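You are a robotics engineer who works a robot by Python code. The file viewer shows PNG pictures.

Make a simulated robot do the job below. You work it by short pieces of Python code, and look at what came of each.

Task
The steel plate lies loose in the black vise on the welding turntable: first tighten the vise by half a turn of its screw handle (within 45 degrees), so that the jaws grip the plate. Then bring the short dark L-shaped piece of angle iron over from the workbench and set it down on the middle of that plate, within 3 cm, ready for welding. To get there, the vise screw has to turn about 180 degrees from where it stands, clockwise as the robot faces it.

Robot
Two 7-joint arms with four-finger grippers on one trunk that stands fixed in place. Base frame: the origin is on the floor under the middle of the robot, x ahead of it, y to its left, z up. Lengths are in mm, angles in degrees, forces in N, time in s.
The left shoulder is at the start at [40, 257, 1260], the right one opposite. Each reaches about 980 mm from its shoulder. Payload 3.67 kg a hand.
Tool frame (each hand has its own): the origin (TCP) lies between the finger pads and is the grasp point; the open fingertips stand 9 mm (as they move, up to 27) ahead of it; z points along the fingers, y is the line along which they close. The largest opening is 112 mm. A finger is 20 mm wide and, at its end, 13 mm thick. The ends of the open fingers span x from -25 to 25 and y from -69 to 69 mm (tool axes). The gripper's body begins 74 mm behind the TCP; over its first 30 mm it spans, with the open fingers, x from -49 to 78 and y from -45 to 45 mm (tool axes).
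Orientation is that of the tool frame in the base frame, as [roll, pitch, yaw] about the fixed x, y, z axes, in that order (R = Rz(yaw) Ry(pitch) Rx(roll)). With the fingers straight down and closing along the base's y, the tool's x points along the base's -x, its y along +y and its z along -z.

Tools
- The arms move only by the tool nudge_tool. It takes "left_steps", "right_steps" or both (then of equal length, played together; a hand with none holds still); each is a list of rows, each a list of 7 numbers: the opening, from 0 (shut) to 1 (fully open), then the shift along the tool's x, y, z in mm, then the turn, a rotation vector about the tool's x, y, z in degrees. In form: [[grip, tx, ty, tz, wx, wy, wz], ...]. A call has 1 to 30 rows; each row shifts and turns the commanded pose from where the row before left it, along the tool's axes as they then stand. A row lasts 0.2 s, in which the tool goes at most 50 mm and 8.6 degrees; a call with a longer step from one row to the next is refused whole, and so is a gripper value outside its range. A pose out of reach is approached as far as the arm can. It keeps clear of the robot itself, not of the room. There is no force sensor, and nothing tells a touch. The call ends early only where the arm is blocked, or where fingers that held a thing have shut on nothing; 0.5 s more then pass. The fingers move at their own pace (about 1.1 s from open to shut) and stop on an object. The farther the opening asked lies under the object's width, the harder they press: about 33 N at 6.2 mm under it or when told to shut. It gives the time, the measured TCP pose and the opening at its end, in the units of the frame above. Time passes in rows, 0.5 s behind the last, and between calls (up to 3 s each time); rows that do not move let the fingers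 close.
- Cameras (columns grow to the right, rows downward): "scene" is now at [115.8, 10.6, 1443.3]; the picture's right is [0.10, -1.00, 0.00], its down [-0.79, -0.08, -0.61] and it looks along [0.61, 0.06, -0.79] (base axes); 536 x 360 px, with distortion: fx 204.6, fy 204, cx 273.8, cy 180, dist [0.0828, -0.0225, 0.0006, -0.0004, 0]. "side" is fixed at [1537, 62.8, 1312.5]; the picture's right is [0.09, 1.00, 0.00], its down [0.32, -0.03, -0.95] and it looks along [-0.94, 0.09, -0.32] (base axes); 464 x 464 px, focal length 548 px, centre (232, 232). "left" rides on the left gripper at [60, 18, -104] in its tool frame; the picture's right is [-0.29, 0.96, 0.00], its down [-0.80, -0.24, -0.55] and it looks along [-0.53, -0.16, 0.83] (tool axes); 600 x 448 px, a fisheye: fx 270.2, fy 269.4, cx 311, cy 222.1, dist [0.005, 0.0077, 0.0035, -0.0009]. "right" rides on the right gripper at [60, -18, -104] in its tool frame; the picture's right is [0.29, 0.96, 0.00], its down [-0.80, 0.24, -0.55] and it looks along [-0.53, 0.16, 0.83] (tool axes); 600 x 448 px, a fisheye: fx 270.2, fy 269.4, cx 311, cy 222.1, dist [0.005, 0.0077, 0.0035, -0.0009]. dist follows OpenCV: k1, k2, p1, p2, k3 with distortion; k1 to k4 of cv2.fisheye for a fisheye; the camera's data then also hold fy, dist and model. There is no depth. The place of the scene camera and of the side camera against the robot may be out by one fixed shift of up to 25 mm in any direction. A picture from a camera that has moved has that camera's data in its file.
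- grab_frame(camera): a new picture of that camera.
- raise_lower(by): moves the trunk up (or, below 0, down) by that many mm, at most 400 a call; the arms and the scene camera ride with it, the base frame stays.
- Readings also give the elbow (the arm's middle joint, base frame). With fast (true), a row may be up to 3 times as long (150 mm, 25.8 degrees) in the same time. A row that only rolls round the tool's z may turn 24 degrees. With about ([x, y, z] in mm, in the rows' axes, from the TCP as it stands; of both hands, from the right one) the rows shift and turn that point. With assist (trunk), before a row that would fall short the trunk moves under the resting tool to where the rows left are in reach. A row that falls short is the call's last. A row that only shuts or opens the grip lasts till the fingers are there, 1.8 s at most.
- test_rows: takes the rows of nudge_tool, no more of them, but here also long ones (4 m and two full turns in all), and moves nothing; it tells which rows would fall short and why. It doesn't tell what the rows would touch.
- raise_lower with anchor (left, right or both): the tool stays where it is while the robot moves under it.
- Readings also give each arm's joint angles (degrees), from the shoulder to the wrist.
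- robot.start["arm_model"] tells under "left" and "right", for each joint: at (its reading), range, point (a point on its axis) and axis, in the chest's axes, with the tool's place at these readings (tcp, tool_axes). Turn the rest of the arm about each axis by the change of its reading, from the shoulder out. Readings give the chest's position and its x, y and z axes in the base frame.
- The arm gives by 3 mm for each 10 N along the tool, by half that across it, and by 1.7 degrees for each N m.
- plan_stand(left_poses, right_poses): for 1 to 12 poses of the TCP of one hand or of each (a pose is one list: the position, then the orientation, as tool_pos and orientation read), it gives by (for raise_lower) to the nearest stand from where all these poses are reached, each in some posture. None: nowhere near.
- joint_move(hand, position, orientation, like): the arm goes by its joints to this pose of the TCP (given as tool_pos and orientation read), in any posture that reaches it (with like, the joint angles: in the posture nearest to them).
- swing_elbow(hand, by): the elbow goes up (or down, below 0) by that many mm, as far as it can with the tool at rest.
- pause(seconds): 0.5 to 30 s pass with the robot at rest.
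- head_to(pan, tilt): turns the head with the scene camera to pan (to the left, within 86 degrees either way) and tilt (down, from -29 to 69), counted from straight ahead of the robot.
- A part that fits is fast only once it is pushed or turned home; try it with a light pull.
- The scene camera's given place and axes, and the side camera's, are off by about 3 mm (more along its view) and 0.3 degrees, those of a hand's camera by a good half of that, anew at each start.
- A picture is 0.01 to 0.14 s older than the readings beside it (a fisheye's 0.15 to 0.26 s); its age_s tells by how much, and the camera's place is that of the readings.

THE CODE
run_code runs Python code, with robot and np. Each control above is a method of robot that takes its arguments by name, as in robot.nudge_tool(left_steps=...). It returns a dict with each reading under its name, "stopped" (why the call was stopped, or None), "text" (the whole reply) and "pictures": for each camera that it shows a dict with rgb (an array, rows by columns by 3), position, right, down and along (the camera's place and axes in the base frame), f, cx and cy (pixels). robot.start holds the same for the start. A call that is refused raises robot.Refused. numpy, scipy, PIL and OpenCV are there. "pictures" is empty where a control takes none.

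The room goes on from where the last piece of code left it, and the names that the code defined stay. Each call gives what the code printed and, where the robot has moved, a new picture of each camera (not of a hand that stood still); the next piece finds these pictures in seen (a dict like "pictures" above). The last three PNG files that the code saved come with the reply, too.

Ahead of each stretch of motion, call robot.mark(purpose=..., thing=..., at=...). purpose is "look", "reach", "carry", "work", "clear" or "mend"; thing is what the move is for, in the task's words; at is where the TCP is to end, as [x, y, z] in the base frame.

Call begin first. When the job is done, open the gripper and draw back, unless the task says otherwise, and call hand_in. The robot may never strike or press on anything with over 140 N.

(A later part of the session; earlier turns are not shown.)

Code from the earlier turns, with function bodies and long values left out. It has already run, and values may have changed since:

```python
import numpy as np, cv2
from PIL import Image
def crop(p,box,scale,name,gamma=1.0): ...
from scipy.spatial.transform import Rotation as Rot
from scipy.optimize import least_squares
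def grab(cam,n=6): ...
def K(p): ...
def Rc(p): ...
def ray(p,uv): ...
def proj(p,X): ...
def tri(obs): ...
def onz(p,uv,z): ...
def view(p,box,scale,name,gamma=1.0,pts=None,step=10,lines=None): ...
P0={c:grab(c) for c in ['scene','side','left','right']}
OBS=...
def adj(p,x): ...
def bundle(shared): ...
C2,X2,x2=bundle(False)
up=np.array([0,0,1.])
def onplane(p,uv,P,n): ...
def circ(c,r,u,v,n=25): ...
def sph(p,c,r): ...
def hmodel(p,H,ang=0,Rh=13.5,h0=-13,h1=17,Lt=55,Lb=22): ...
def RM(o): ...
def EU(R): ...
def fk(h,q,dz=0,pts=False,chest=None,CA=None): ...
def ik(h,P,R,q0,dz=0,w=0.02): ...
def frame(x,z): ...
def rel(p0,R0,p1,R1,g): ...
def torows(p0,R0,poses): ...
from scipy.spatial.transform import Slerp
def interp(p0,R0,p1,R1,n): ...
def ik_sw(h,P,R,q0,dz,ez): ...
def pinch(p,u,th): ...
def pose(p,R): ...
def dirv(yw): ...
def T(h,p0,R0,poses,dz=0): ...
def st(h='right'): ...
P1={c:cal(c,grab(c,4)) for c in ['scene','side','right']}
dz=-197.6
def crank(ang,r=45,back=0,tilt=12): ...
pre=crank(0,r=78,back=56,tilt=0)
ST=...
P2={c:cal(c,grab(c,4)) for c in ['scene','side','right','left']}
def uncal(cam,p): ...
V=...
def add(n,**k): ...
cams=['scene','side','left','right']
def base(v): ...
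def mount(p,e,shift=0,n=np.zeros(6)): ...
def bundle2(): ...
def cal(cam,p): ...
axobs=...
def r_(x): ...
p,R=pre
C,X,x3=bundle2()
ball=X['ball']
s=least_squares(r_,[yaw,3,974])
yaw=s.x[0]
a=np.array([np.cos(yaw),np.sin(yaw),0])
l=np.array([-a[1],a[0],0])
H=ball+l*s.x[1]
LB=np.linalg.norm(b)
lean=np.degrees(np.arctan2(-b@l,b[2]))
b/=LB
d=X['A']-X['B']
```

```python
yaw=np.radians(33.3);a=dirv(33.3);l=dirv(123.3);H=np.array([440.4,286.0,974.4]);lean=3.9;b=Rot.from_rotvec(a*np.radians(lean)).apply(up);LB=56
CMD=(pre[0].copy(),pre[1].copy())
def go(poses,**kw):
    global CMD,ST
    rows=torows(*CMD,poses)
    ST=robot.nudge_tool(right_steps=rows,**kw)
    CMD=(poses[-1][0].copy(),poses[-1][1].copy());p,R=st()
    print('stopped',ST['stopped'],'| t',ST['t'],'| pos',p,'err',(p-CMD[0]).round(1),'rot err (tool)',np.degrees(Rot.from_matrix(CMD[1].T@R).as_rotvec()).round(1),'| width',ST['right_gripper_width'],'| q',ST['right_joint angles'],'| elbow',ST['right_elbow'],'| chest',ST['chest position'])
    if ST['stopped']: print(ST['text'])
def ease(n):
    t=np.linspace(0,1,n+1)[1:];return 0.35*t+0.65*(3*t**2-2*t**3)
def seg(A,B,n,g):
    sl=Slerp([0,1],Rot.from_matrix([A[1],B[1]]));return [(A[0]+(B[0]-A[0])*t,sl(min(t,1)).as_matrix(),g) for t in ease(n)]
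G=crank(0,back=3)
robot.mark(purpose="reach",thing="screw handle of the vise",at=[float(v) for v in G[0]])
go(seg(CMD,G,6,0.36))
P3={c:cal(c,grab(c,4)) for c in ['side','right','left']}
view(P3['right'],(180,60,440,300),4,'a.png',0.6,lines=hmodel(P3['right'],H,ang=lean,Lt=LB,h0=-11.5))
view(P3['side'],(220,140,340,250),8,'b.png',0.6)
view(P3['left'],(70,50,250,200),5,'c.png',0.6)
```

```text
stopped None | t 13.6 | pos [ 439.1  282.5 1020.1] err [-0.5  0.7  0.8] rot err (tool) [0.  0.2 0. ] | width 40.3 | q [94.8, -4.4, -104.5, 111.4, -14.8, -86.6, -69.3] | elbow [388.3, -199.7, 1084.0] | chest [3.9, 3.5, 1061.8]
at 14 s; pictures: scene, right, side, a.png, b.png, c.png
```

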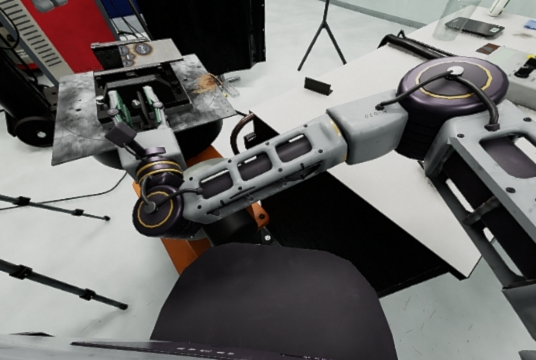

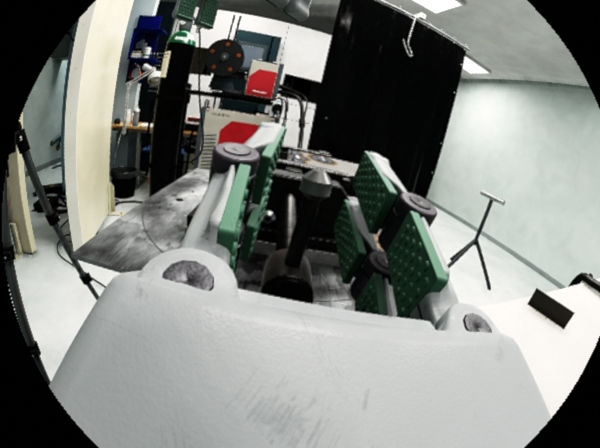

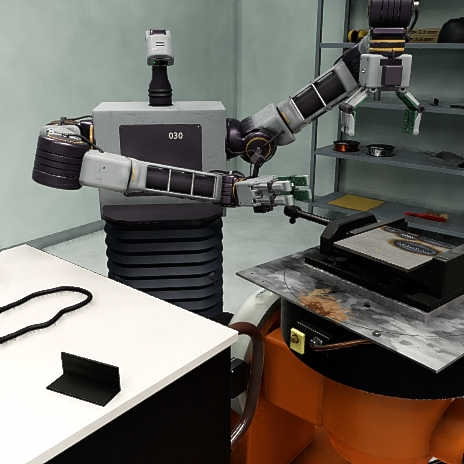

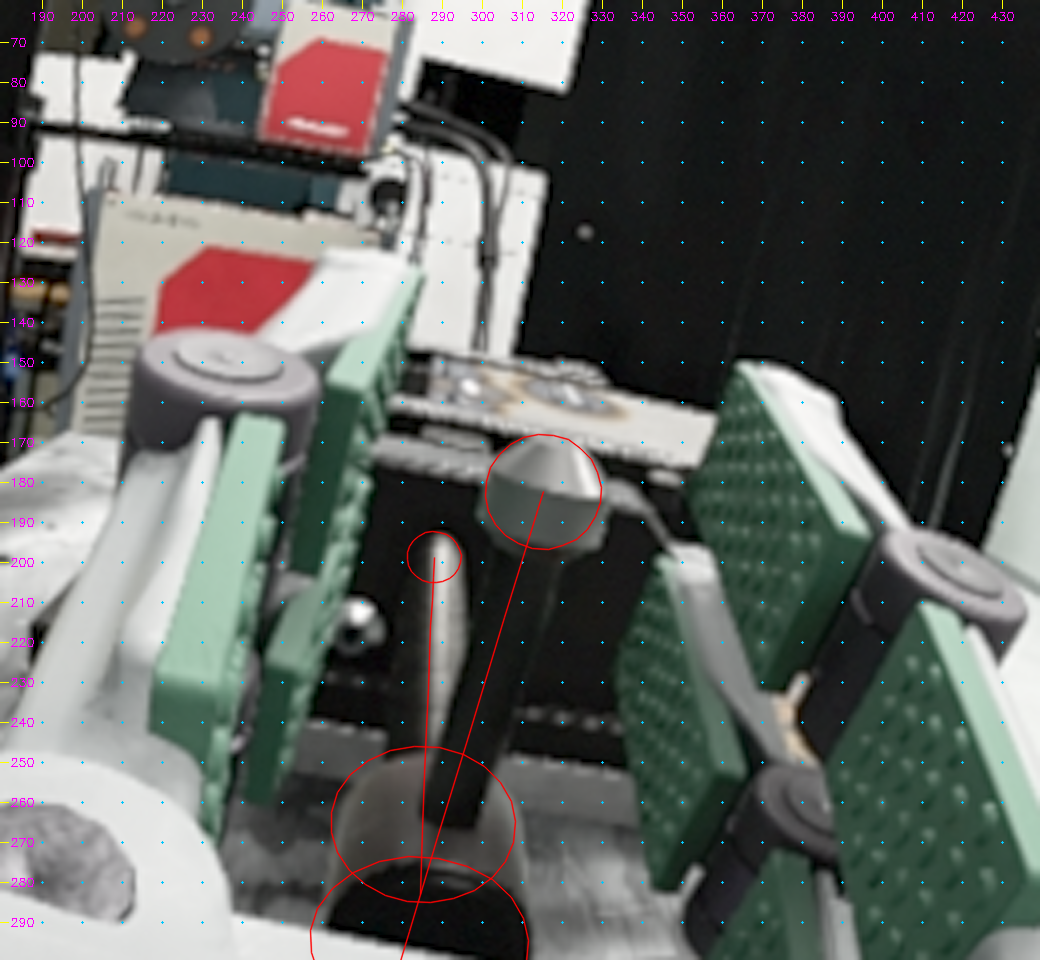

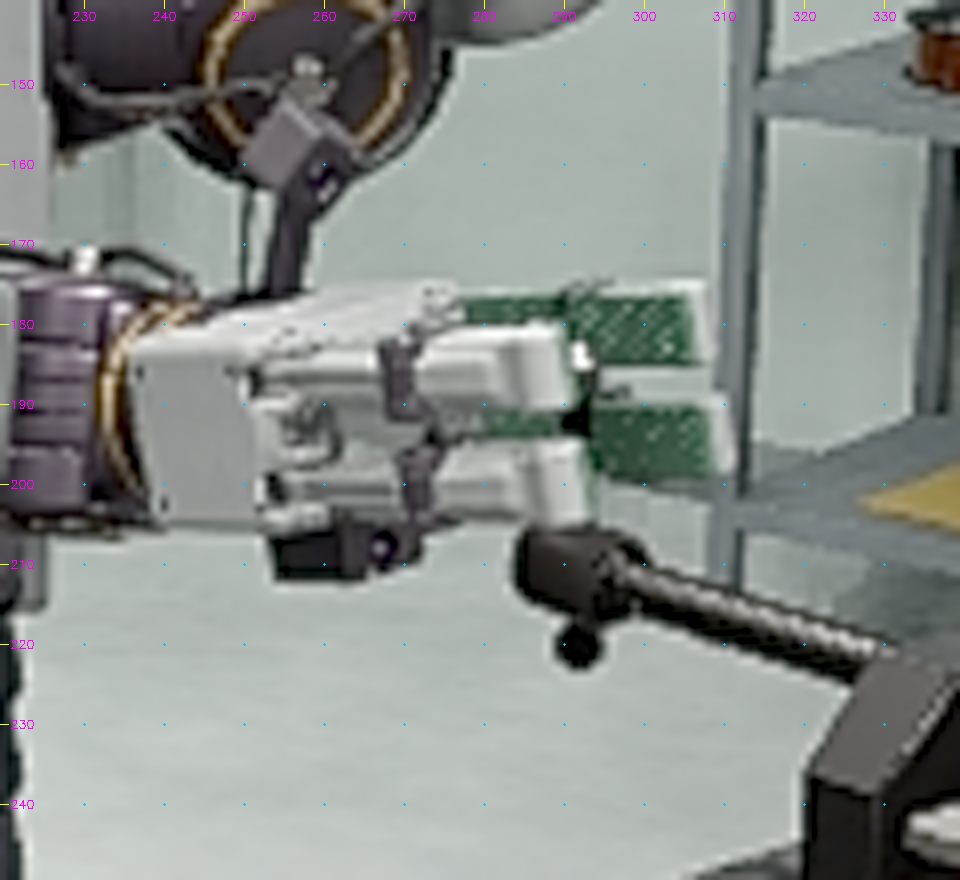

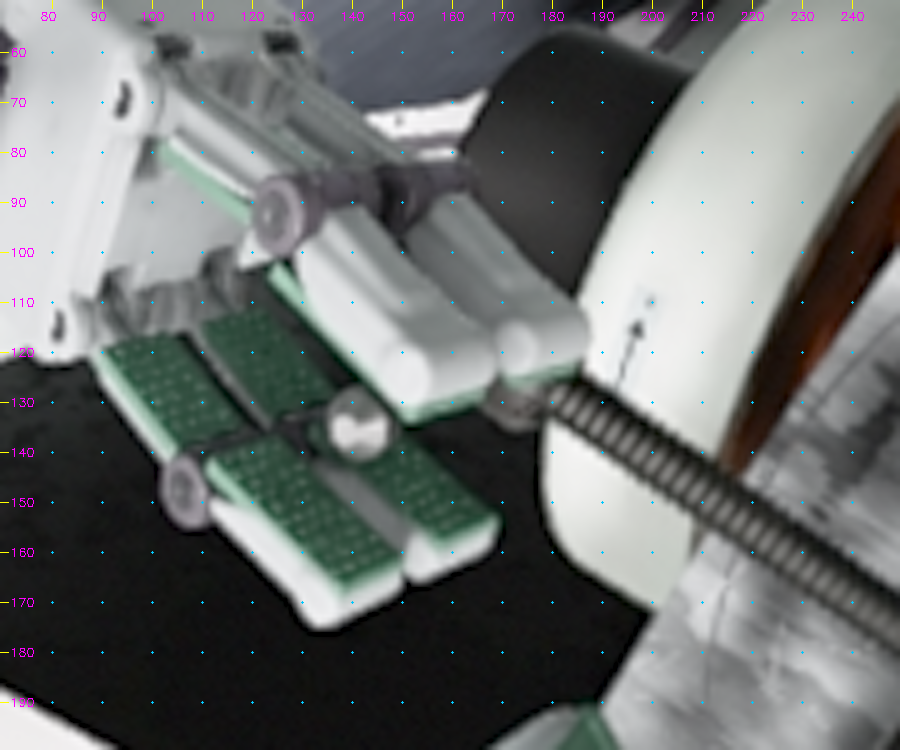

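```python
robot.mark(purpose="work",thing="screw handle of the vise",at=[float(v) for v in crank(180,back=2)[0]])
go([(*G,0.0)])
assert 5<ST['right_gripper_width']<18
angs=np.cumsum([3,6]+[8.25]*16+[6,3])
print(angs)
go([(*crank(t,back=3-1.0*t/180),0.0) for t in angs])
P4={c:cal(c,grab(c,3)) for c in ['side','right','left']}
view(P4['right'],(180,60,440,300),4,'a.png',0.6,lines=hmodel(P4['right'],H,ang=lean+angs[-1],Lt=LB,h0=-11.5))
view(P4['side'],(220,160,340,270),8,'b.png',0.6,lines=hmodel(P4['side'],H,ang=lean+angs[-1],Lt=LB,h0=-11.5))
view(P4['left'],(90,30,420,320),3,'c.png',0.7)
```

```text
stopped None | t 14.3 | pos [ 438.   282.8 1019.9] err [-1.6  1.   0.6] rot err (tool) [-0.1  0.1 -0. ] | width 13.5 | q [94.8, -4.4, -104.5, 111.4, -14.8, -86.6, -69.3] | elbow [385.2, -199.1, 1085.8] | chest [4.1, 3.3, 1061.8]
[  3.     9.    17.25  25.5   33.75  42.    50.25  58.5   66.75  75.
  83.25  91.5   99.75 108.   116.25 124.5  132.75 141.   147.   150.  ]
stopped stopped in row 13 (right hand): the arm was blocked; the commanded pose is now the measured one | t 18.0 | pos [463.4 247.1 978.6] err [ 13.9 -21.2  44.6] rot err (tool) [ 14.6   0.2 -69. ] | width 13.7 | q [69.1, -1.2, -90.3, 111.1, -21.1, -89.7, -14.0] | elbow [369.6, -218.2, 933.4] | chest [4.5, 3.1, 1060.5]
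t: 18.0
left_tool_pos: [503.5, 439.2, 1154.3]
left_orientation: [-180.0, 0.0, -179.9]
left_gripper_width: 111.9
left_joint angles: [-15.7, 126.0, 34.6, 87.8, 124.9, -103.8, 18.3]
left_elbow: [123.6, 531.3, 1266.3]
right_tool_pos: [463.4, 247.1, 978.6]
right_orientation: [-88.8, -6.5, -68.9]
right_gripper_width: 13.7
right_joint angles: [69.1, -1.2, -90.3, 111.1, -21.1, -89.7, -14.0]
right_elbow: [369.6, -218.2, 933.4]
right joints allow a turn about the tool's z of: [120.0, -180.0]
trunk travel left (down, up): [-181.0, 333.0]
chest position: [4.5, 3.1, 1060.5]
chest axes: [[1.0, -0.0002, -0.004], [0.0002, 1.0, -0.0026], [0.004, 0.0026, 1.0]]
head pan, tilt: [5.5, 52.1]
stopped in row 13 (right hand): the arm was blocked; the commanded pose is now the measured one
at 18 s; pictures: scene, right, side, a.png, b.png, c.png
```

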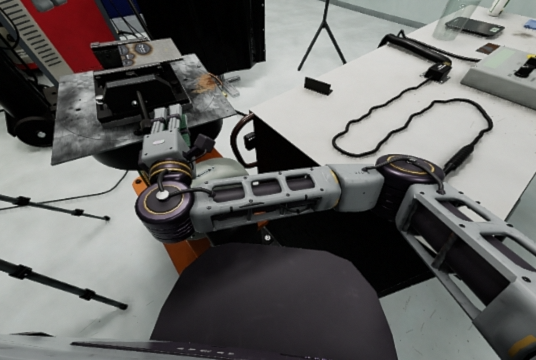

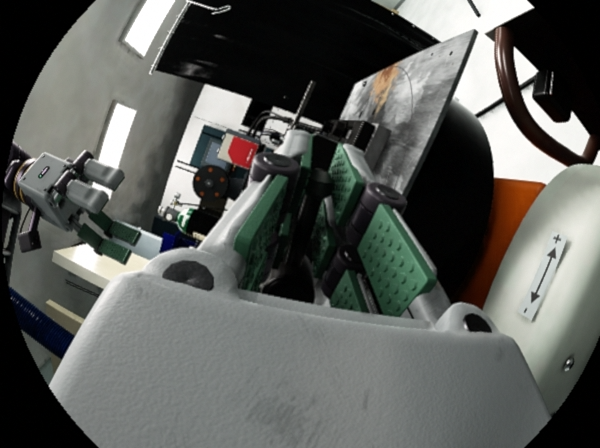

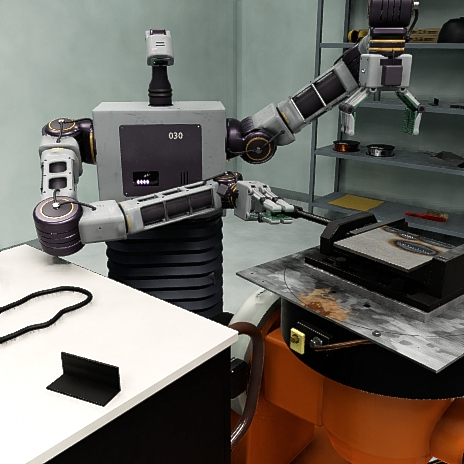

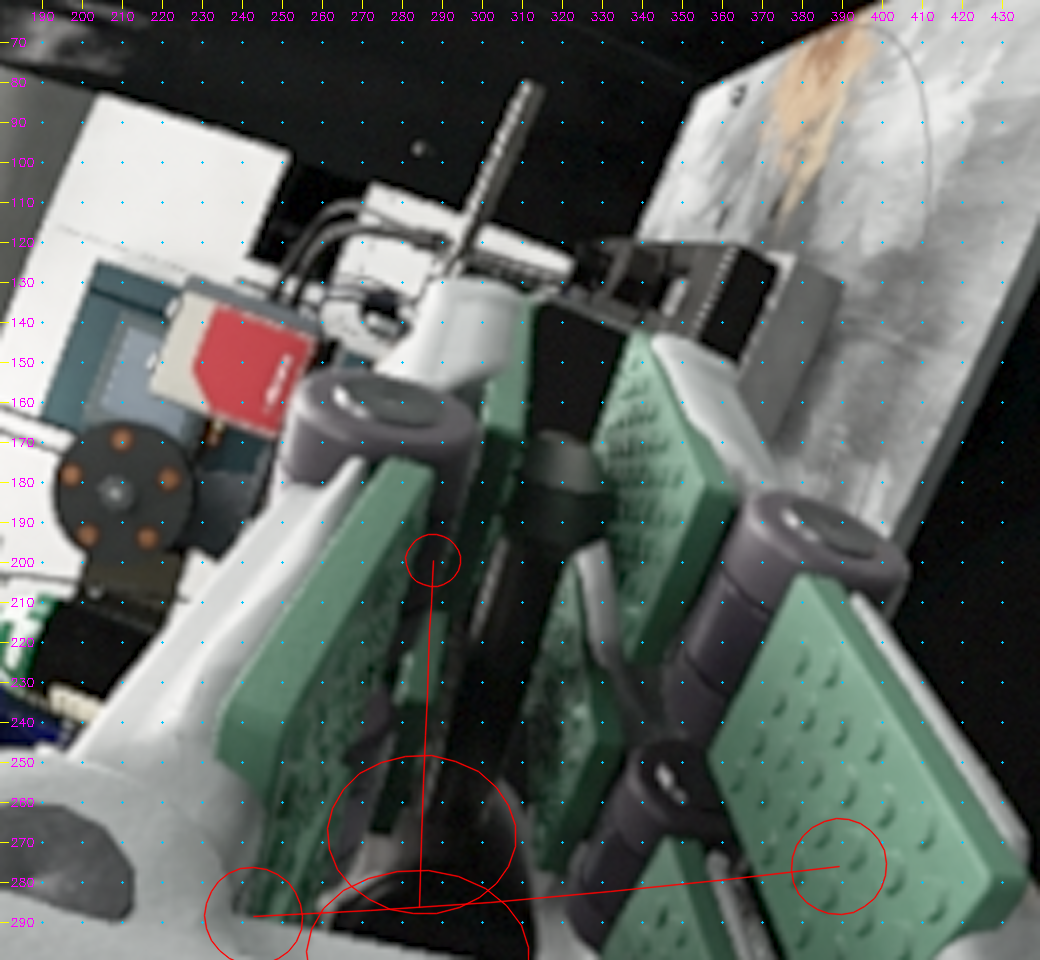

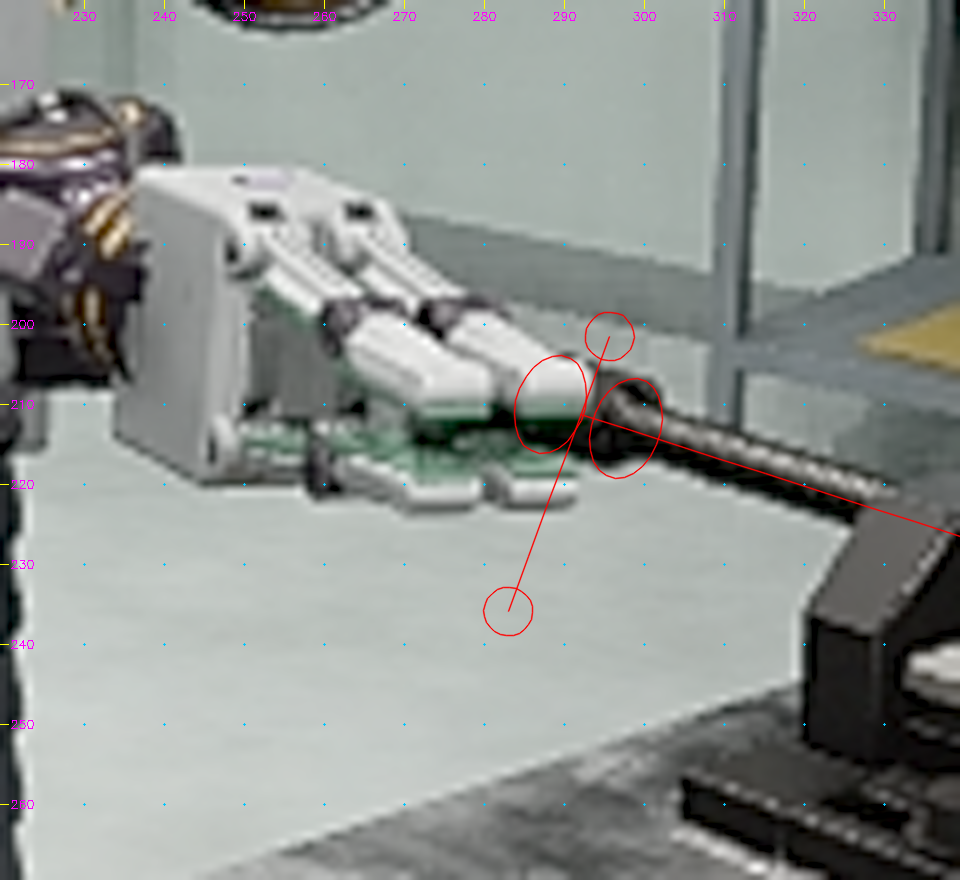

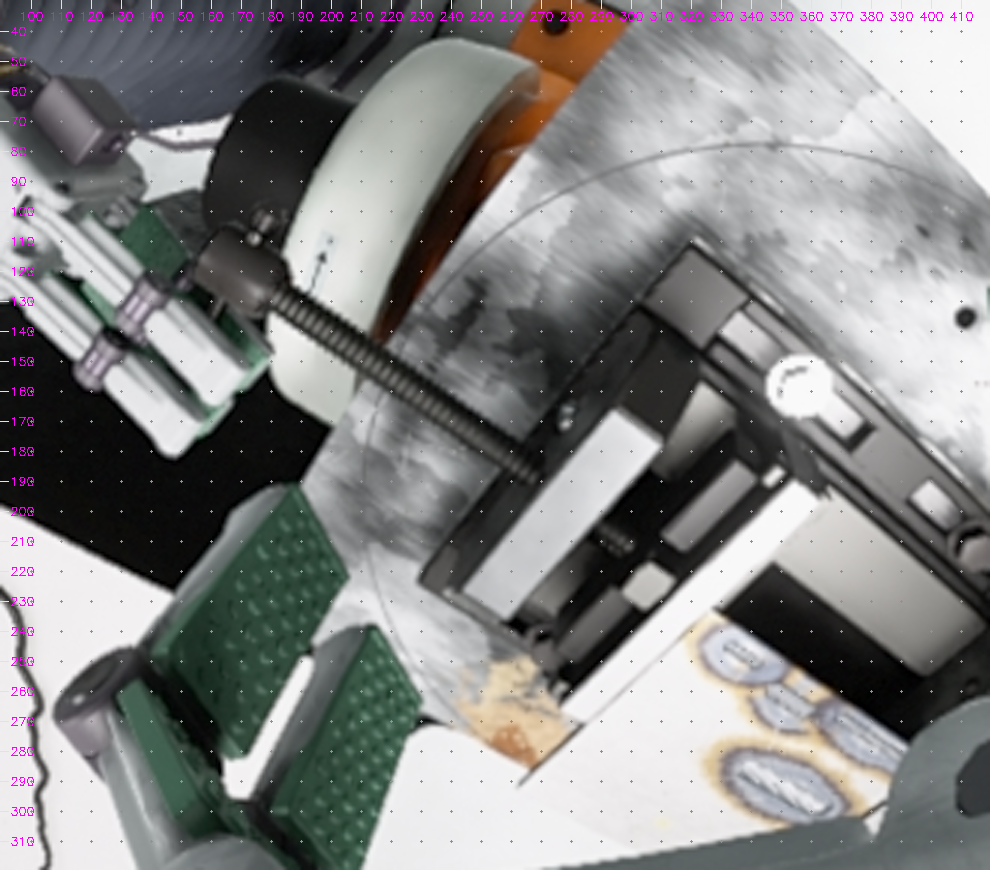

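```python
p,R=st();CMD=(p.copy(),R.copy())
def hand_ang(p,R):
    x=R[:,0];d=p-H
    return np.degrees(np.arctan2(-x@l,x[2]))%360-lean,np.degrees(np.arctan2(-d@l,d[2]))%360-lean,np.hypot(d@l,d[2]),d@a
print(hand_ang(p,R))
def jac(q):
    p,R=fk('right',q,dz);J=np.zeros((6,7))
    for i in range(7):
        qq=np.array(q,float);qq[i]+=.01;p2,R2=fk('right',qq,dz);J[:,i]=np.r_[p2-p,np.degrees(Rot.from_matrix(R2@R.T).as_rotvec())*4]/.01
    return p,R,J
def sim(q,poses,sub=2,verbose=1):
    q=np.array(q,float);prev=fk('right',q,dz);out=[]
    for k,(P_,R_,*_) in enumerate(poses):
        for pp,rr in interp(*prev,P_,R_,sub):
            for it in range(3):
                p,R,J=jac(q);e=np.r_[pp-p,np.degrees(Rot.from_matrix(rr@R.T).as_rotvec())*4]
                q=q+J.T@np.linalg.solve(J@J.T+1e-3*np.eye(6),e)
        prev=(P_,R_);p,R,ps=fk('right',q,dz,True);out.append((q.copy(),ps))
        if verbose and (k%verbose==0 or k==len(poses)-1): print(k,q.round(0),'el',ps[3].round(0),'wr',ps[5].round(0),'tcp',p.round(0))
    return out
a0=hand_ang(p,R)[0]
o=sim([94.8,-4.4,-104.5,111.4,-14.8,-86.6,-69.3],[crank(t,back=2) for t in np.linspace(0,a0,9)],verbose=4)
for ez in (1150,1180,1210):
    q,e=ik_sw('right',*crank(a0,back=2),ST['right_joint angles'],dz,ez);print('elbow',ez,q.round(0),round(e,1))
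    o=sim(q,[crank(t,back=2) for t in np.linspace(a0,182,9)],verbose=4)
d=np.abs(P4['side']['f32']-P3['side']['f32']).max(2);Image.fromarray(np.clip(d*3,0,255).astype(np.uint8)).resize((928,928)).save('a.png')
sc=grab('scene',4);d=np.abs(sc['f32']-P2['scene']['f32']).max(2);Image.fromarray(np.clip(d*2,0,255).astype(np.uint8)).resize((1072,720)).save('b.png')
```

```text
(np.float64(79.4511411644913), np.float64(80.7843342100969), np.float64(45.33540036572179), np.float64(-2.1334183086571077))
0 [  95.   -5. -105.  110.  -15.  -86.  -69.] el [ 387. -198. 1081.] wr [258. 166. 973.] tcp [ 440.  282. 1019.]
4 [ 80.  -2. -97. 110. -20. -88. -43.] el [ 384. -213.  997.] wr [257. 167. 974.] tcp [ 456.  259. 1007.]
8 [ 65.  -1. -88. 110. -24. -88. -17.] el [ 359. -217.  916.] wr [257. 167. 974.] tcp [463. 248. 980.]
elbow 1150 [ 107.   -8. -110.  110.    9.  -93.   20.] 0.0
0 [ 107.   -8. -110.  110.    9.  -93.   20.] el [ 372. -175. 1150.] wr [257. 167. 974.] tcp [463. 248. 980.]
4 [  88.   -3. -101.  110.    2.  -88.   53.] el [ 389. -206. 1042.] wr [257. 167. 975.] tcp [456. 258. 943.]
8 [ 69.  -1. -90. 110.  -6. -78.  86.] el [ 368. -218.  937.] wr [258. 166. 975.] tcp [436. 289. 930.]
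elbow 1180 [ 113.  -11. -113.  110.   13.  -92.   26.] 0.0
0 [ 113.  -11. -113.  110.   13.  -92.   26.] el [ 358. -162. 1180.] wr [257. 167. 974.] tcp [463. 248. 980.]
4 [  94.   -4. -104.  110.    7.  -88.   58.] el [ 388. -199. 1076.] wr [257. 167. 975.] tcp [456. 258. 943.]
8 [ 75.  -1. -94. 110.  -2. -78.  91.] el [ 378. -216.  970.] wr [258. 166. 975.] tcp [436. 289. 930.]
elbow 1210 [ 119.  -13. -116.  110.   18.  -90.   31.] 0.0
0 [ 119.  -13. -116.  110.   18.  -90.   31.] el [ 340. -147. 1210.] wr [257. 167. 974.] tcp [463. 248. 980.]
4 [ 100.   -6. -107.  110.   11.  -87.   64.] el [ 382. -189. 1113.] wr [257. 167. 975.] tcp [456. 258. 943.]
8 [ 82.  -2. -97. 110.   1. -78.  97.] el [ 386. -213. 1006.] wr [258. 166. 975.] tcp [436. 289. 930.]
at 18 s; pictures: a.png, b.png
```

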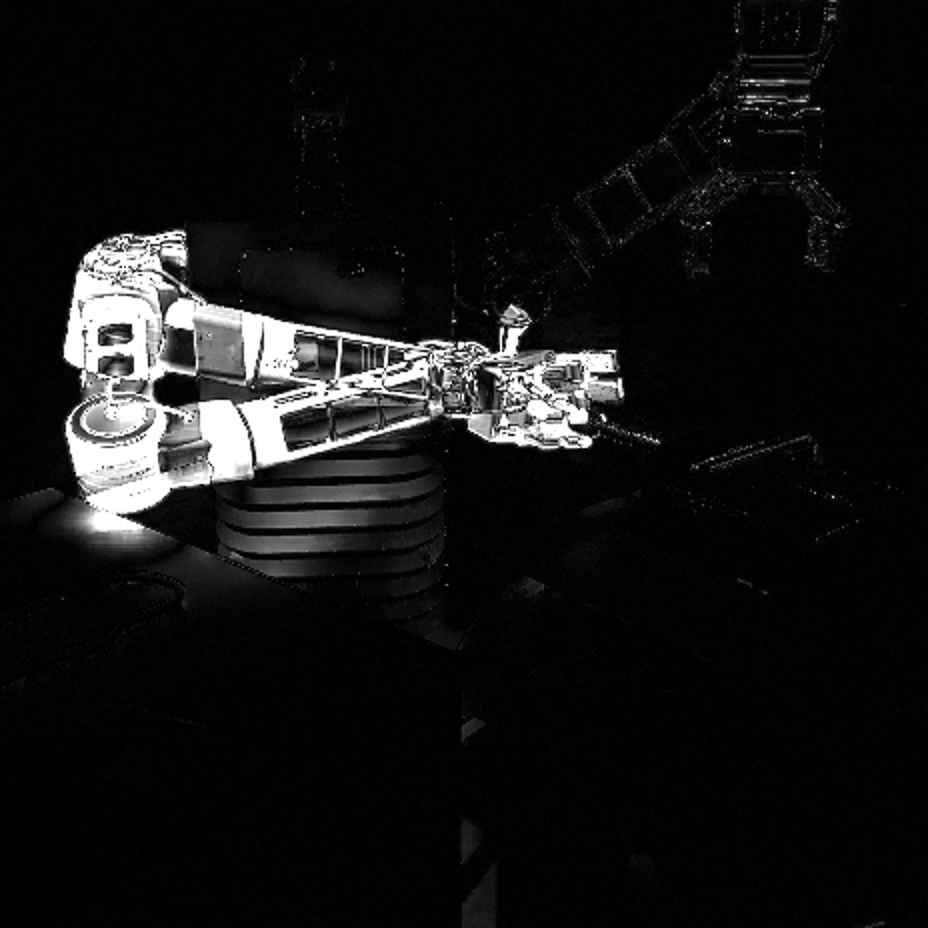

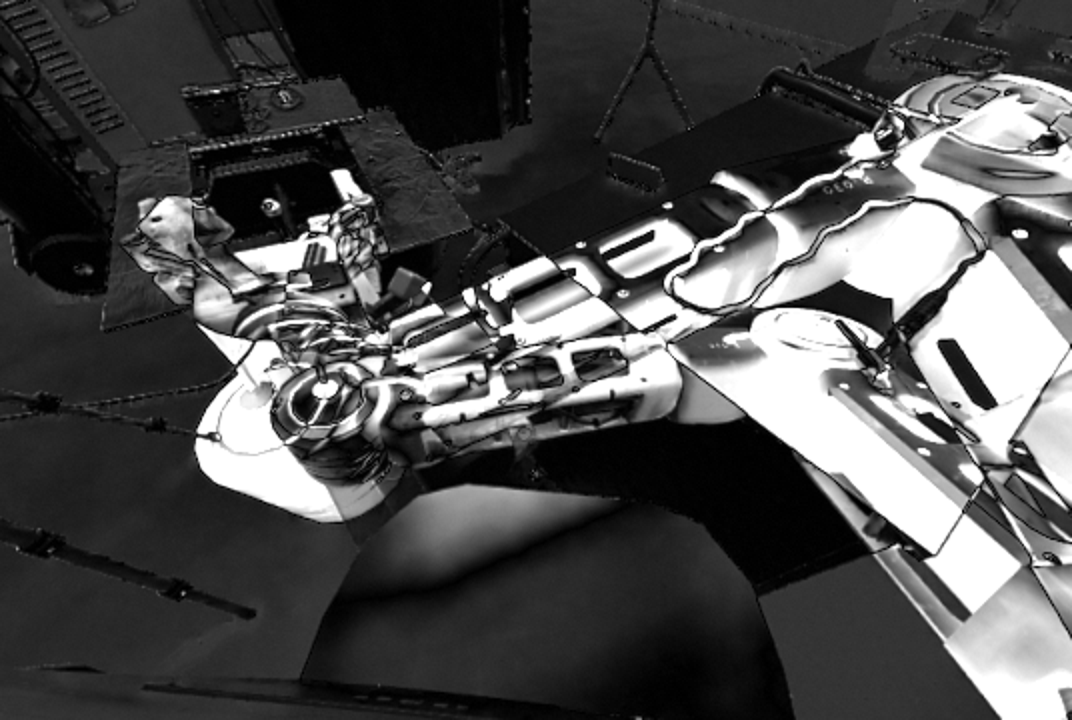

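```python
robot.mark(purpose="mend",thing="screw handle of the vise",at=[float(v) for v in CMD[0]])
ST=robot.swing_elbow(hand="right",by=270);print(ST['text']);print(hand_ang(*st()))
```

```text
t: 20.7
left_tool_pos: [503.4, 439.3, 1154.2]
left_orientation: [-180.0, 0.0, -179.9]
left_gripper_width: 111.9
left_joint angles: [-15.6, 126.1, 34.4, 87.9, 125.0, -103.7, 18.2]
left_elbow: [123.6, 531.3, 1266.3]
right_tool_pos: [463.6, 246.9, 978.5]
right_orientation: [-88.7, -6.7, -68.9]
right_gripper_width: 13.7
right_joint angles: [118.3, -12.7, -114.9, 111.2, 18.0, -90.8, 30.3]
right_elbow: [344.9, -151.3, 1209.1]
trunk travel left (down, up): [-181.0, 333.0]
chest position: [4.2, 3.3, 1060.9]
chest axes: [[1.0, -0.0001, -0.0036], [0.0001, 1.0, -0.0028], [0.0036, 0.0028, 1.0]]
head pan, tilt: [5.5, 52.1]
(np.float64(79.24664627057143), np.float64(80.94167557825745), np.float64(45.60208294654426), np.float64(-2.076061399983037))
at 21 s; pictures: scene, side
```

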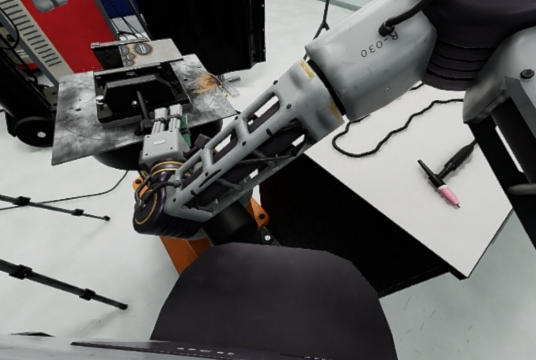

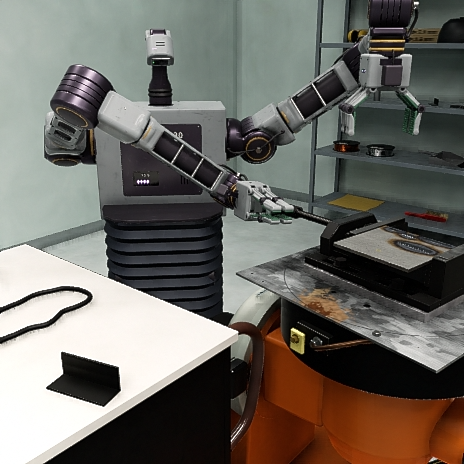

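```python
p,R=st();a0=79.5
CMD=(0.6*(p+CMD[0])/2+0.4*crank(a0,back=2.5)[0],R)
robot.mark(purpose="work",thing="screw handle of the vise",at=[float(v) for v in crank(180,back=2)[0]])
angs=a0+np.cumsum([3.5,6.5]+[8]*7+[6,3.5]);print(angs)
go([(*crank(t,back=3-1.0*t/180),0.0) for t in angs]);print(hand_ang(*st()))
P5={c:cal(c,grab(c,3)) for c in ['side','right','left']}
view(P5['right'],(180,60,440,300),4,'a.png',0.6,lines=hmodel(P5['right'],H,ang=lean+angs[-1],Lt=LB,h0=-11.5))
view(P5['side'],(220,160,340,270),8,'b.png',0.6,lines=hmodel(P5['side'],H,ang=lean+angs[-1],Lt=LB,h0=-11.5))
view(P5['left'],(250,180,410,315),6,'c.png',1.2)
```

```text
[ 83.   89.5  97.5 105.5 113.5 121.5 129.5 137.5 145.5 151.5 155. ]
stopped None | t 23.3 | pos [448.3 270.  930.5] err [ 0.8 -1.3 -1.9] rot err (tool) [0.2 0.  0.3] | width 13.7 | q [90.4, -3.4, -101.7, 111.2, 6.1, -84.2, 79.0] | elbow [387.3, -203.2, 1057.9] | chest [4.2, 1.5, 1059.7]
(np.float64(155.30100652445728), np.float64(154.12979881919742), np.float64(47.33773457571082), np.float64(-2.181486933160743))
at 23 s; pictures: scene, right, side, a.png, b.png, c.png
```

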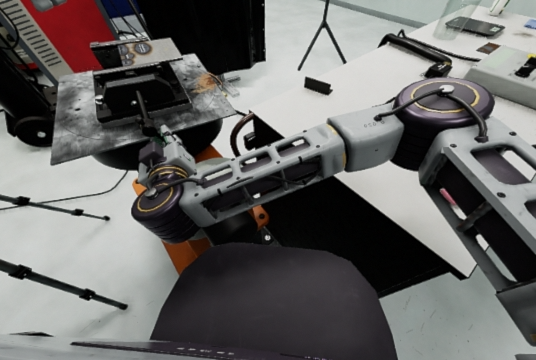

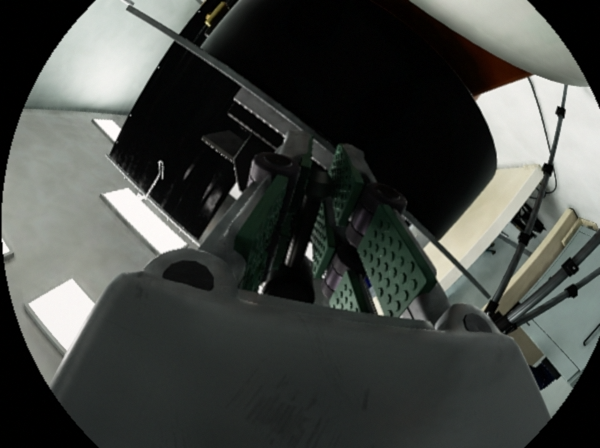

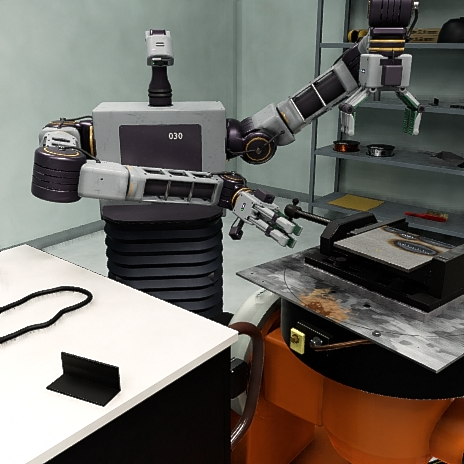

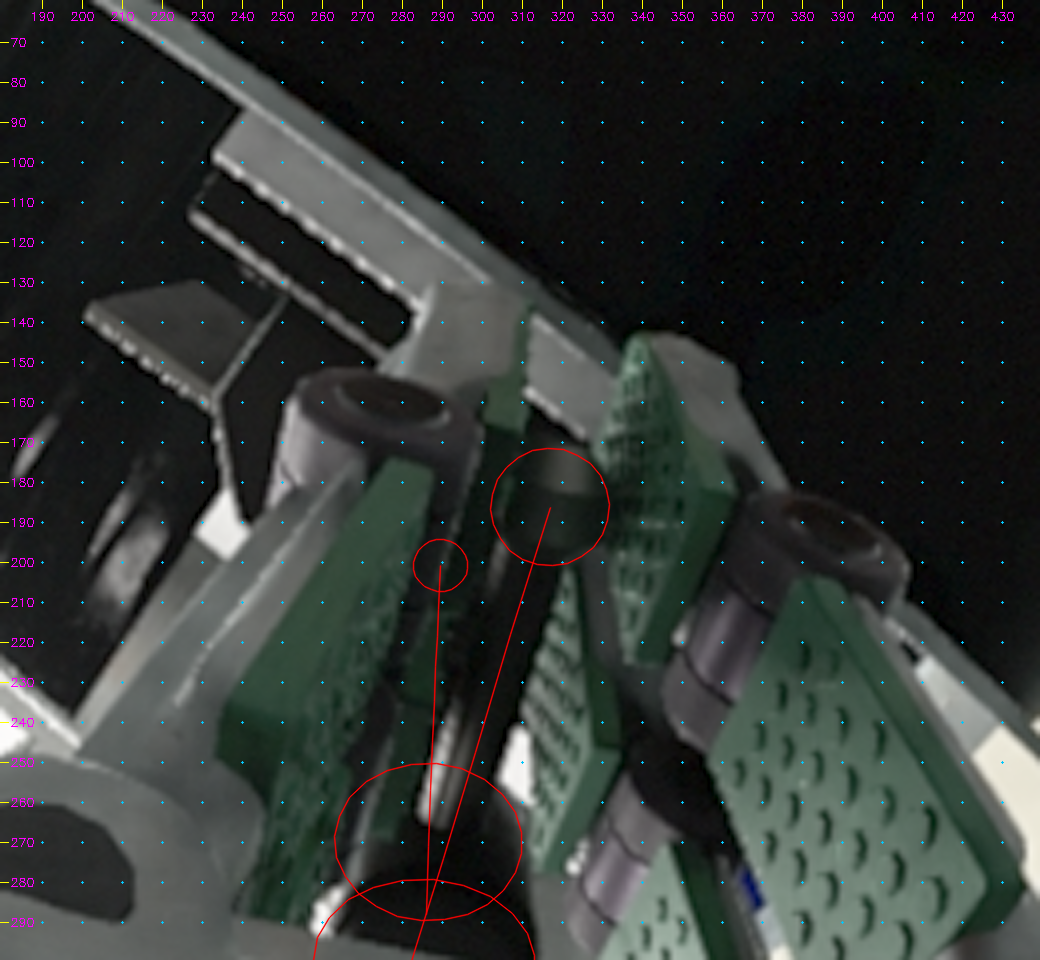

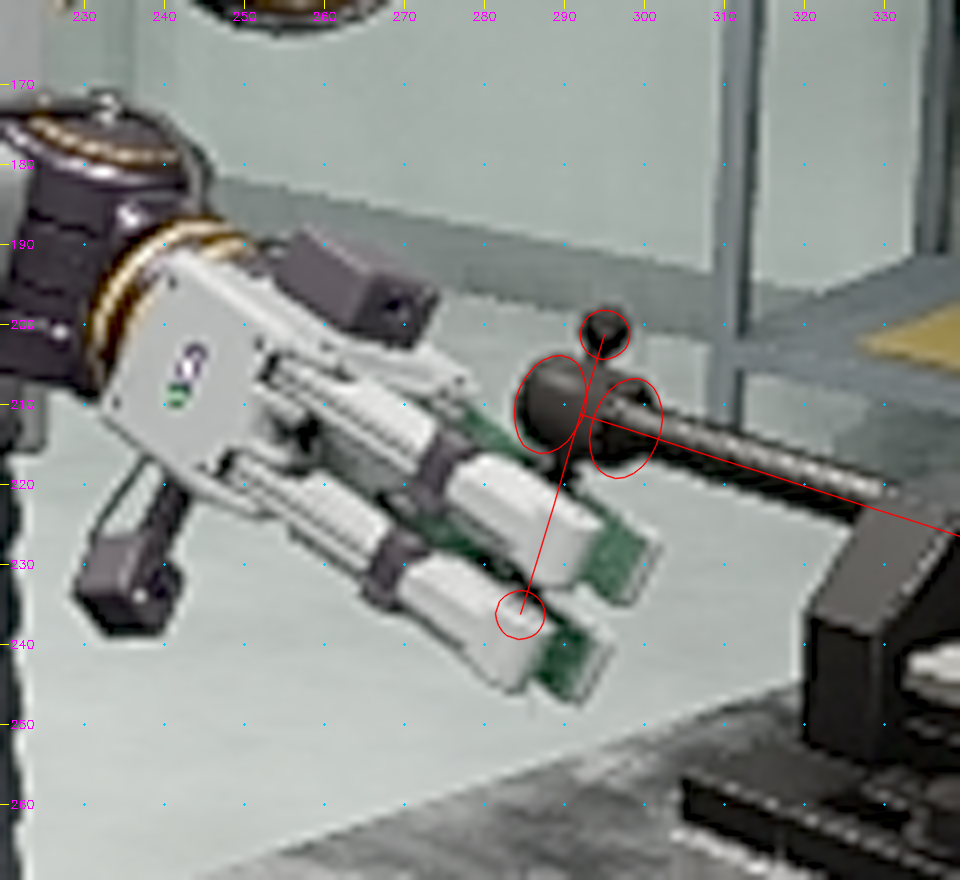

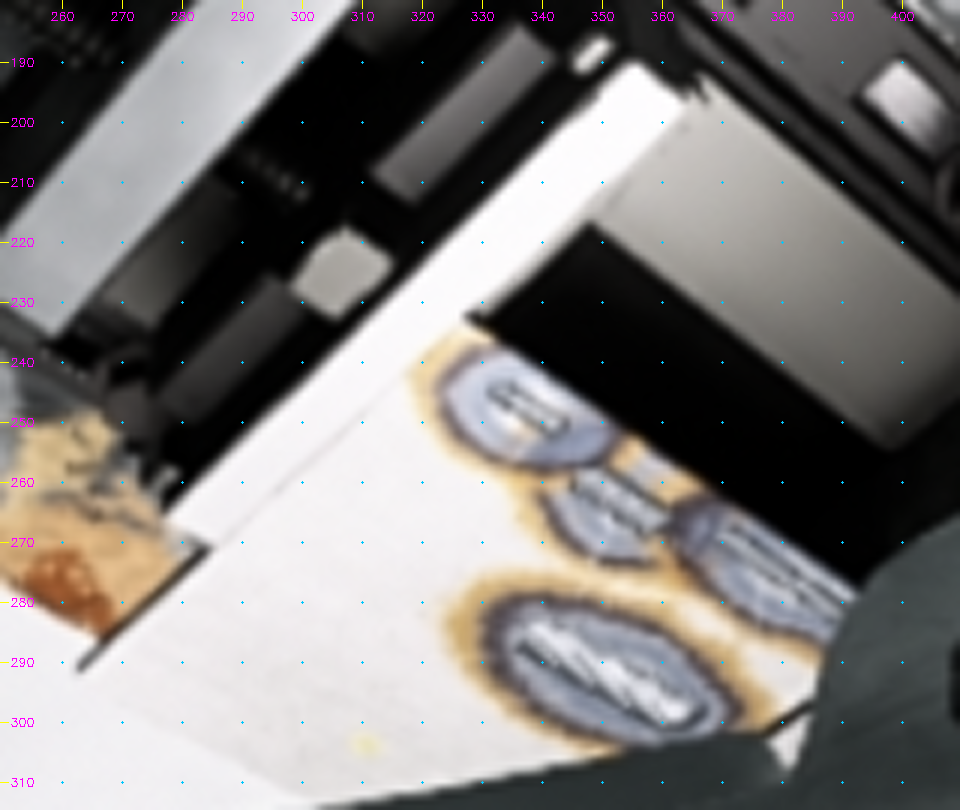

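```python
angs=155+np.cumsum([3.5,5.5,5.5,5,4.5,3]);print(angs)
go([(*crank(t,back=3-1.0*t/180),0.0) for t in angs]);print(hand_ang(*st()))
P6={c:cal(c,grab(c,3)) for c in ['side','right','left']}
view(P6['right'],(180,60,440,300),4,'a.png',0.6,lines=hmodel(P6['right'],H,ang=lean+angs[-1],Lt=LB,h0=-11.5))
view(P6['side'],(220,160,340,270),8,'b.png',0.6,lines=hmodel(P6['side'],H,ang=lean+angs[-1],Lt=LB,h0=-11.5))
view(P6['left'],(250,180,410,315),6,'c.png',1.2)
```

```text
[158.5 164.  169.5 174.5 179.  182. ]
stopped None | t 25.0 | pos [436.6 289.  928.2] err [ 0.4  0.2 -1.4] rot err (tool) [0.1 0.  0.2] | width 13.7 | q [81.1, -1.7, -96.8, 111.3, 0.7, -78.8, 96.8] | elbow [385.6, -212.7, 1000.8] | chest [3.9, 3.8, 1060.0]
(np.float64(182.23558868839535), np.float64(181.77830862443454), np.float64(46.4278166670614), np.float64(-1.5289995192049939))
at 25 s; pictures: scene, right, side, a.png, b.png, c.png
```

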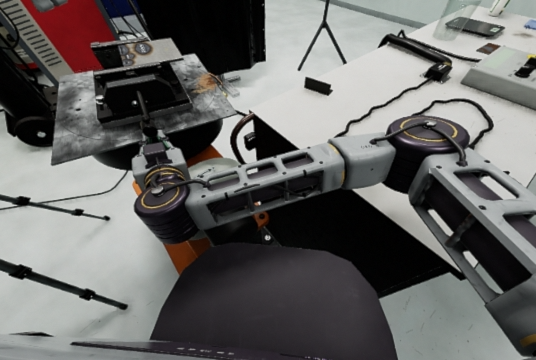

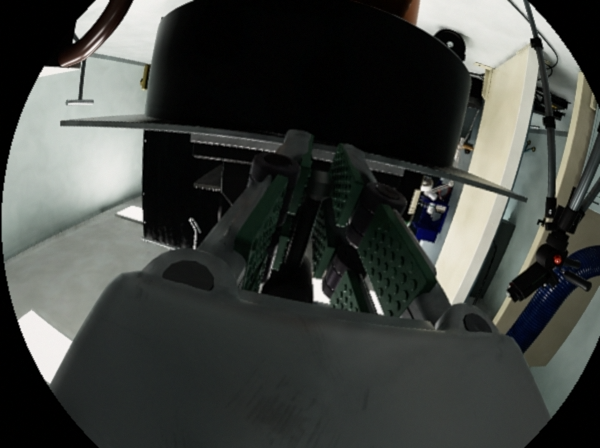

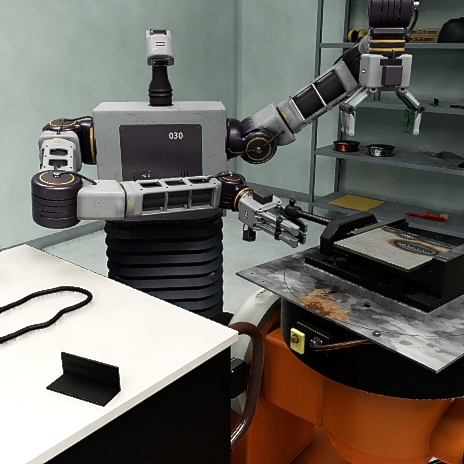

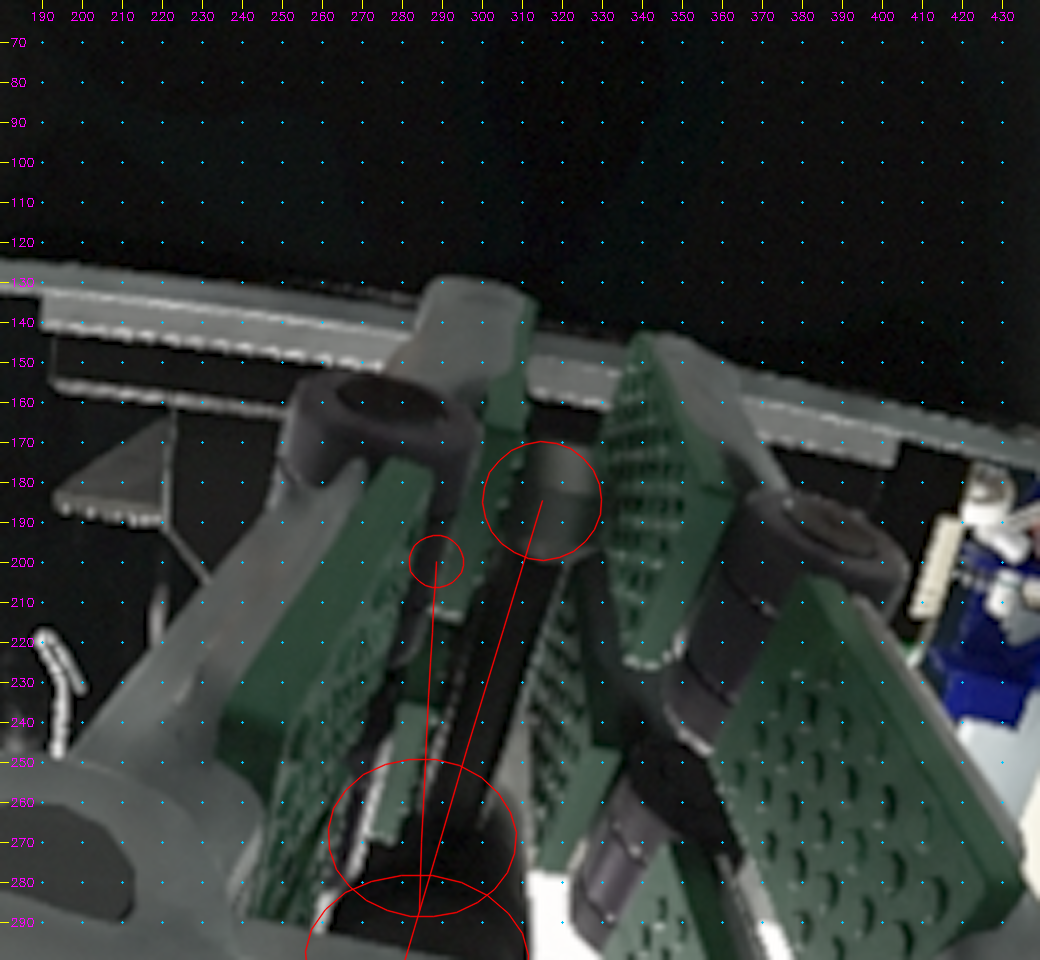

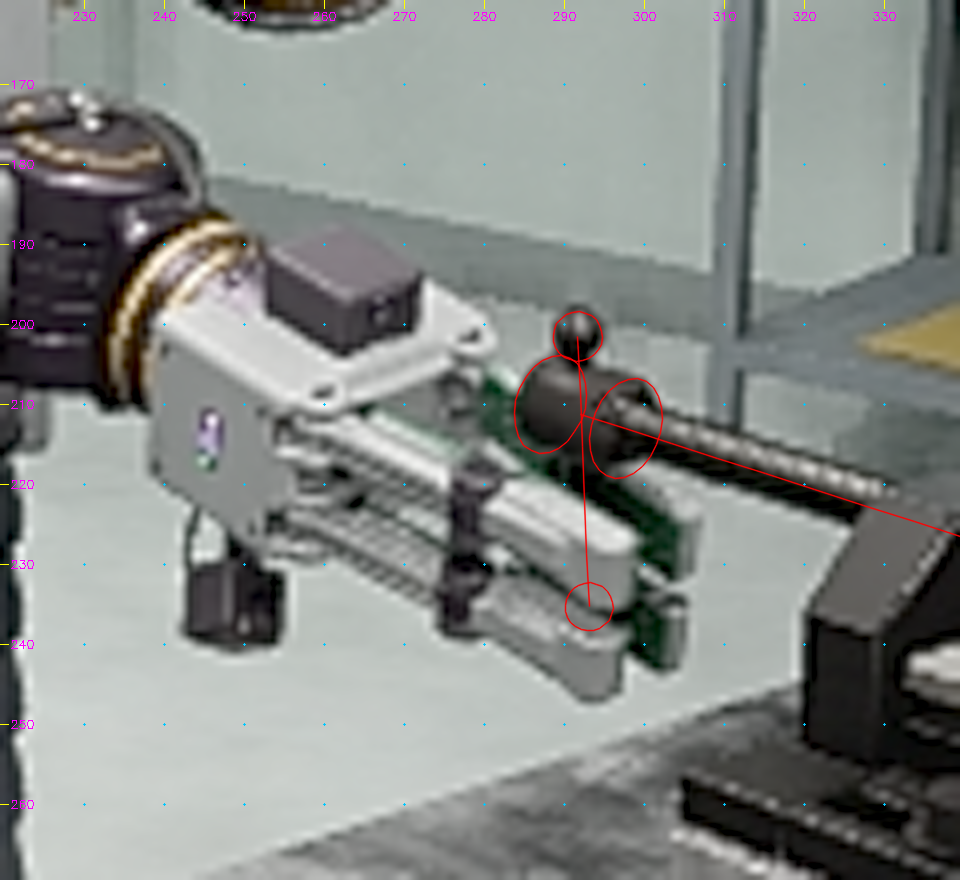

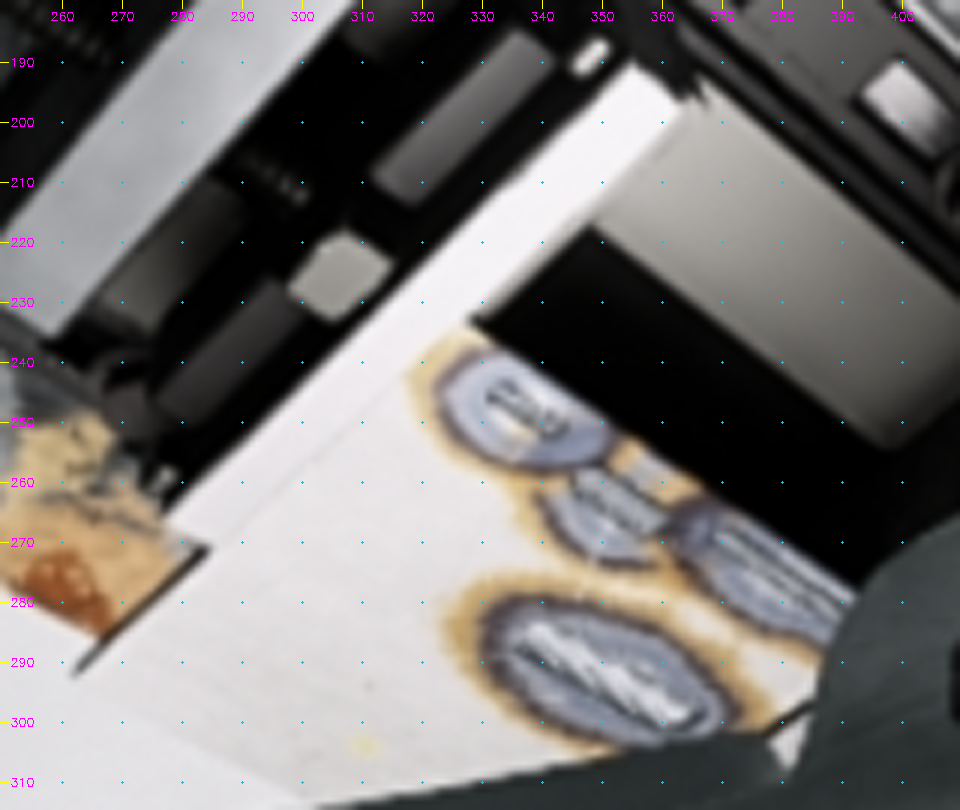

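```python
ZP=1000.6;ZB=850.3
for n,c,uv in [('FR',C['side'],(408,268.7)),('NR',C['side'],(333,241.7)),('NL',P6['left'],(327.5,233.5)),('edgeL',P6['left'],(393,277.5)),('edgeL',C['right2'],(296,117)),('edgeL',C['right2'],(293.8,131)),('FL',C['scene1'],(117,44.5)),('NR',C['right2'],(383.3,158.6)),('FR',C['right2'],(365.8,133))]:
    q=onz(c,uv,ZP); print(n,q,round((q-H)@a,1),round((q-H)@l,1))
ua=X['aTL']-X['aTR'];print(np.linalg.norm(ua));ua[2]=0;ua/=np.linalg.norm(ua);top=(X['aTL']+X['aTR'])/2;na=np.array([ua[1],-ua[0],0]);print(top,np.degrees(np.arctan2(ua[1],ua[0])))
PC=H+a*302.5+l*-61.5;PC[2]=ZP;print('PC',PC)
def grasp(th,off=25,h=44): 
    p=top-ua*off;p[2]=ZB+h;return pinch(p,ua,th)
def place(th,yw,off=25,h=44): return pinch(PC+dirv(yw+90)*13-dirv(yw)*off+up*h,dirv(yw),th)
p,R=st()
ret=(H-a*48+up*60,crank(160,tilt=0)[1])
for th in (68,72):
  for yw in (46,52,56):
   for hh in (20,40):
    g=grasp(th);pl=place(th,yw)
    seq=[(H-a*48-up*30,R),ret,(ret[0]-l*200+a*80,crank(80,tilt=0)[1]),(g[0]+up*80,g[1]),g,(g[0]+up*150,g[1]),(pl[0]+up*hh,pl[1]),pl]
    rows=torows(p,R,[(*s_,1) for s_ in seq]);lr=[[1,0,0,0,0,0,0] for _ in rows];lr[0][2]=150
    print(th,yw,hh,robot.test_rows(right_steps=rows)['text'][:130],'||',robot.test_rows(right_steps=rows,left_steps=lr)['text'][:130])
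```

```text
FR [ 827.24  380.16 1000.6 ] 375.0 -133.7
NR [ 703.98  301.47 1000.6 ] 228.8 -131.8
NL [ 631.81  421.83 1000.6 ] 234.6 8.4
edgeL [ 733.89  492.08 1000.6 ] 358.4 11.1
edgeL [ 737.29  495.24 1000.6 ] 363.0 11.9
edgeL [ 647.62  434.01 1000.6 ] 254.5 9.9
FL [ 754.6   503.94 1000.6 ] 382.3 9.6
NR [ 704.29  300.06 1000.6 ] 228.3 -133.1
FR [ 833.44  383.43 1000.6 ] 382.0 -134.4
97.86296569108286
[849.76 -85.08 890.12] 60.89336250843024
PC [ 727.    400.68 1000.6 ]
68 46 20 every row is in reach || every row is in reach
68 46 40 every row is in reach || every row is in reach
68 52 20 every row is in reach || every row is in reach
68 52 40 every row is in reach || every row is in reach
68 56 20 every row is in reach || every row is in reach
68 56 40 every row is in reach || every row is in reach
72 46 20 every row is in reach || every row is in reach
72 46 40 every row is in reach || every row is in reach
72 52 20 every row is in reach || every row is in reach
72 52 40 every row is in reach || every row is in reach
72 56 20 every row is in reach || every row is in reach
72 56 40 every row is in reach || every row is in reach
at 25 s; pictures: scene, side
```

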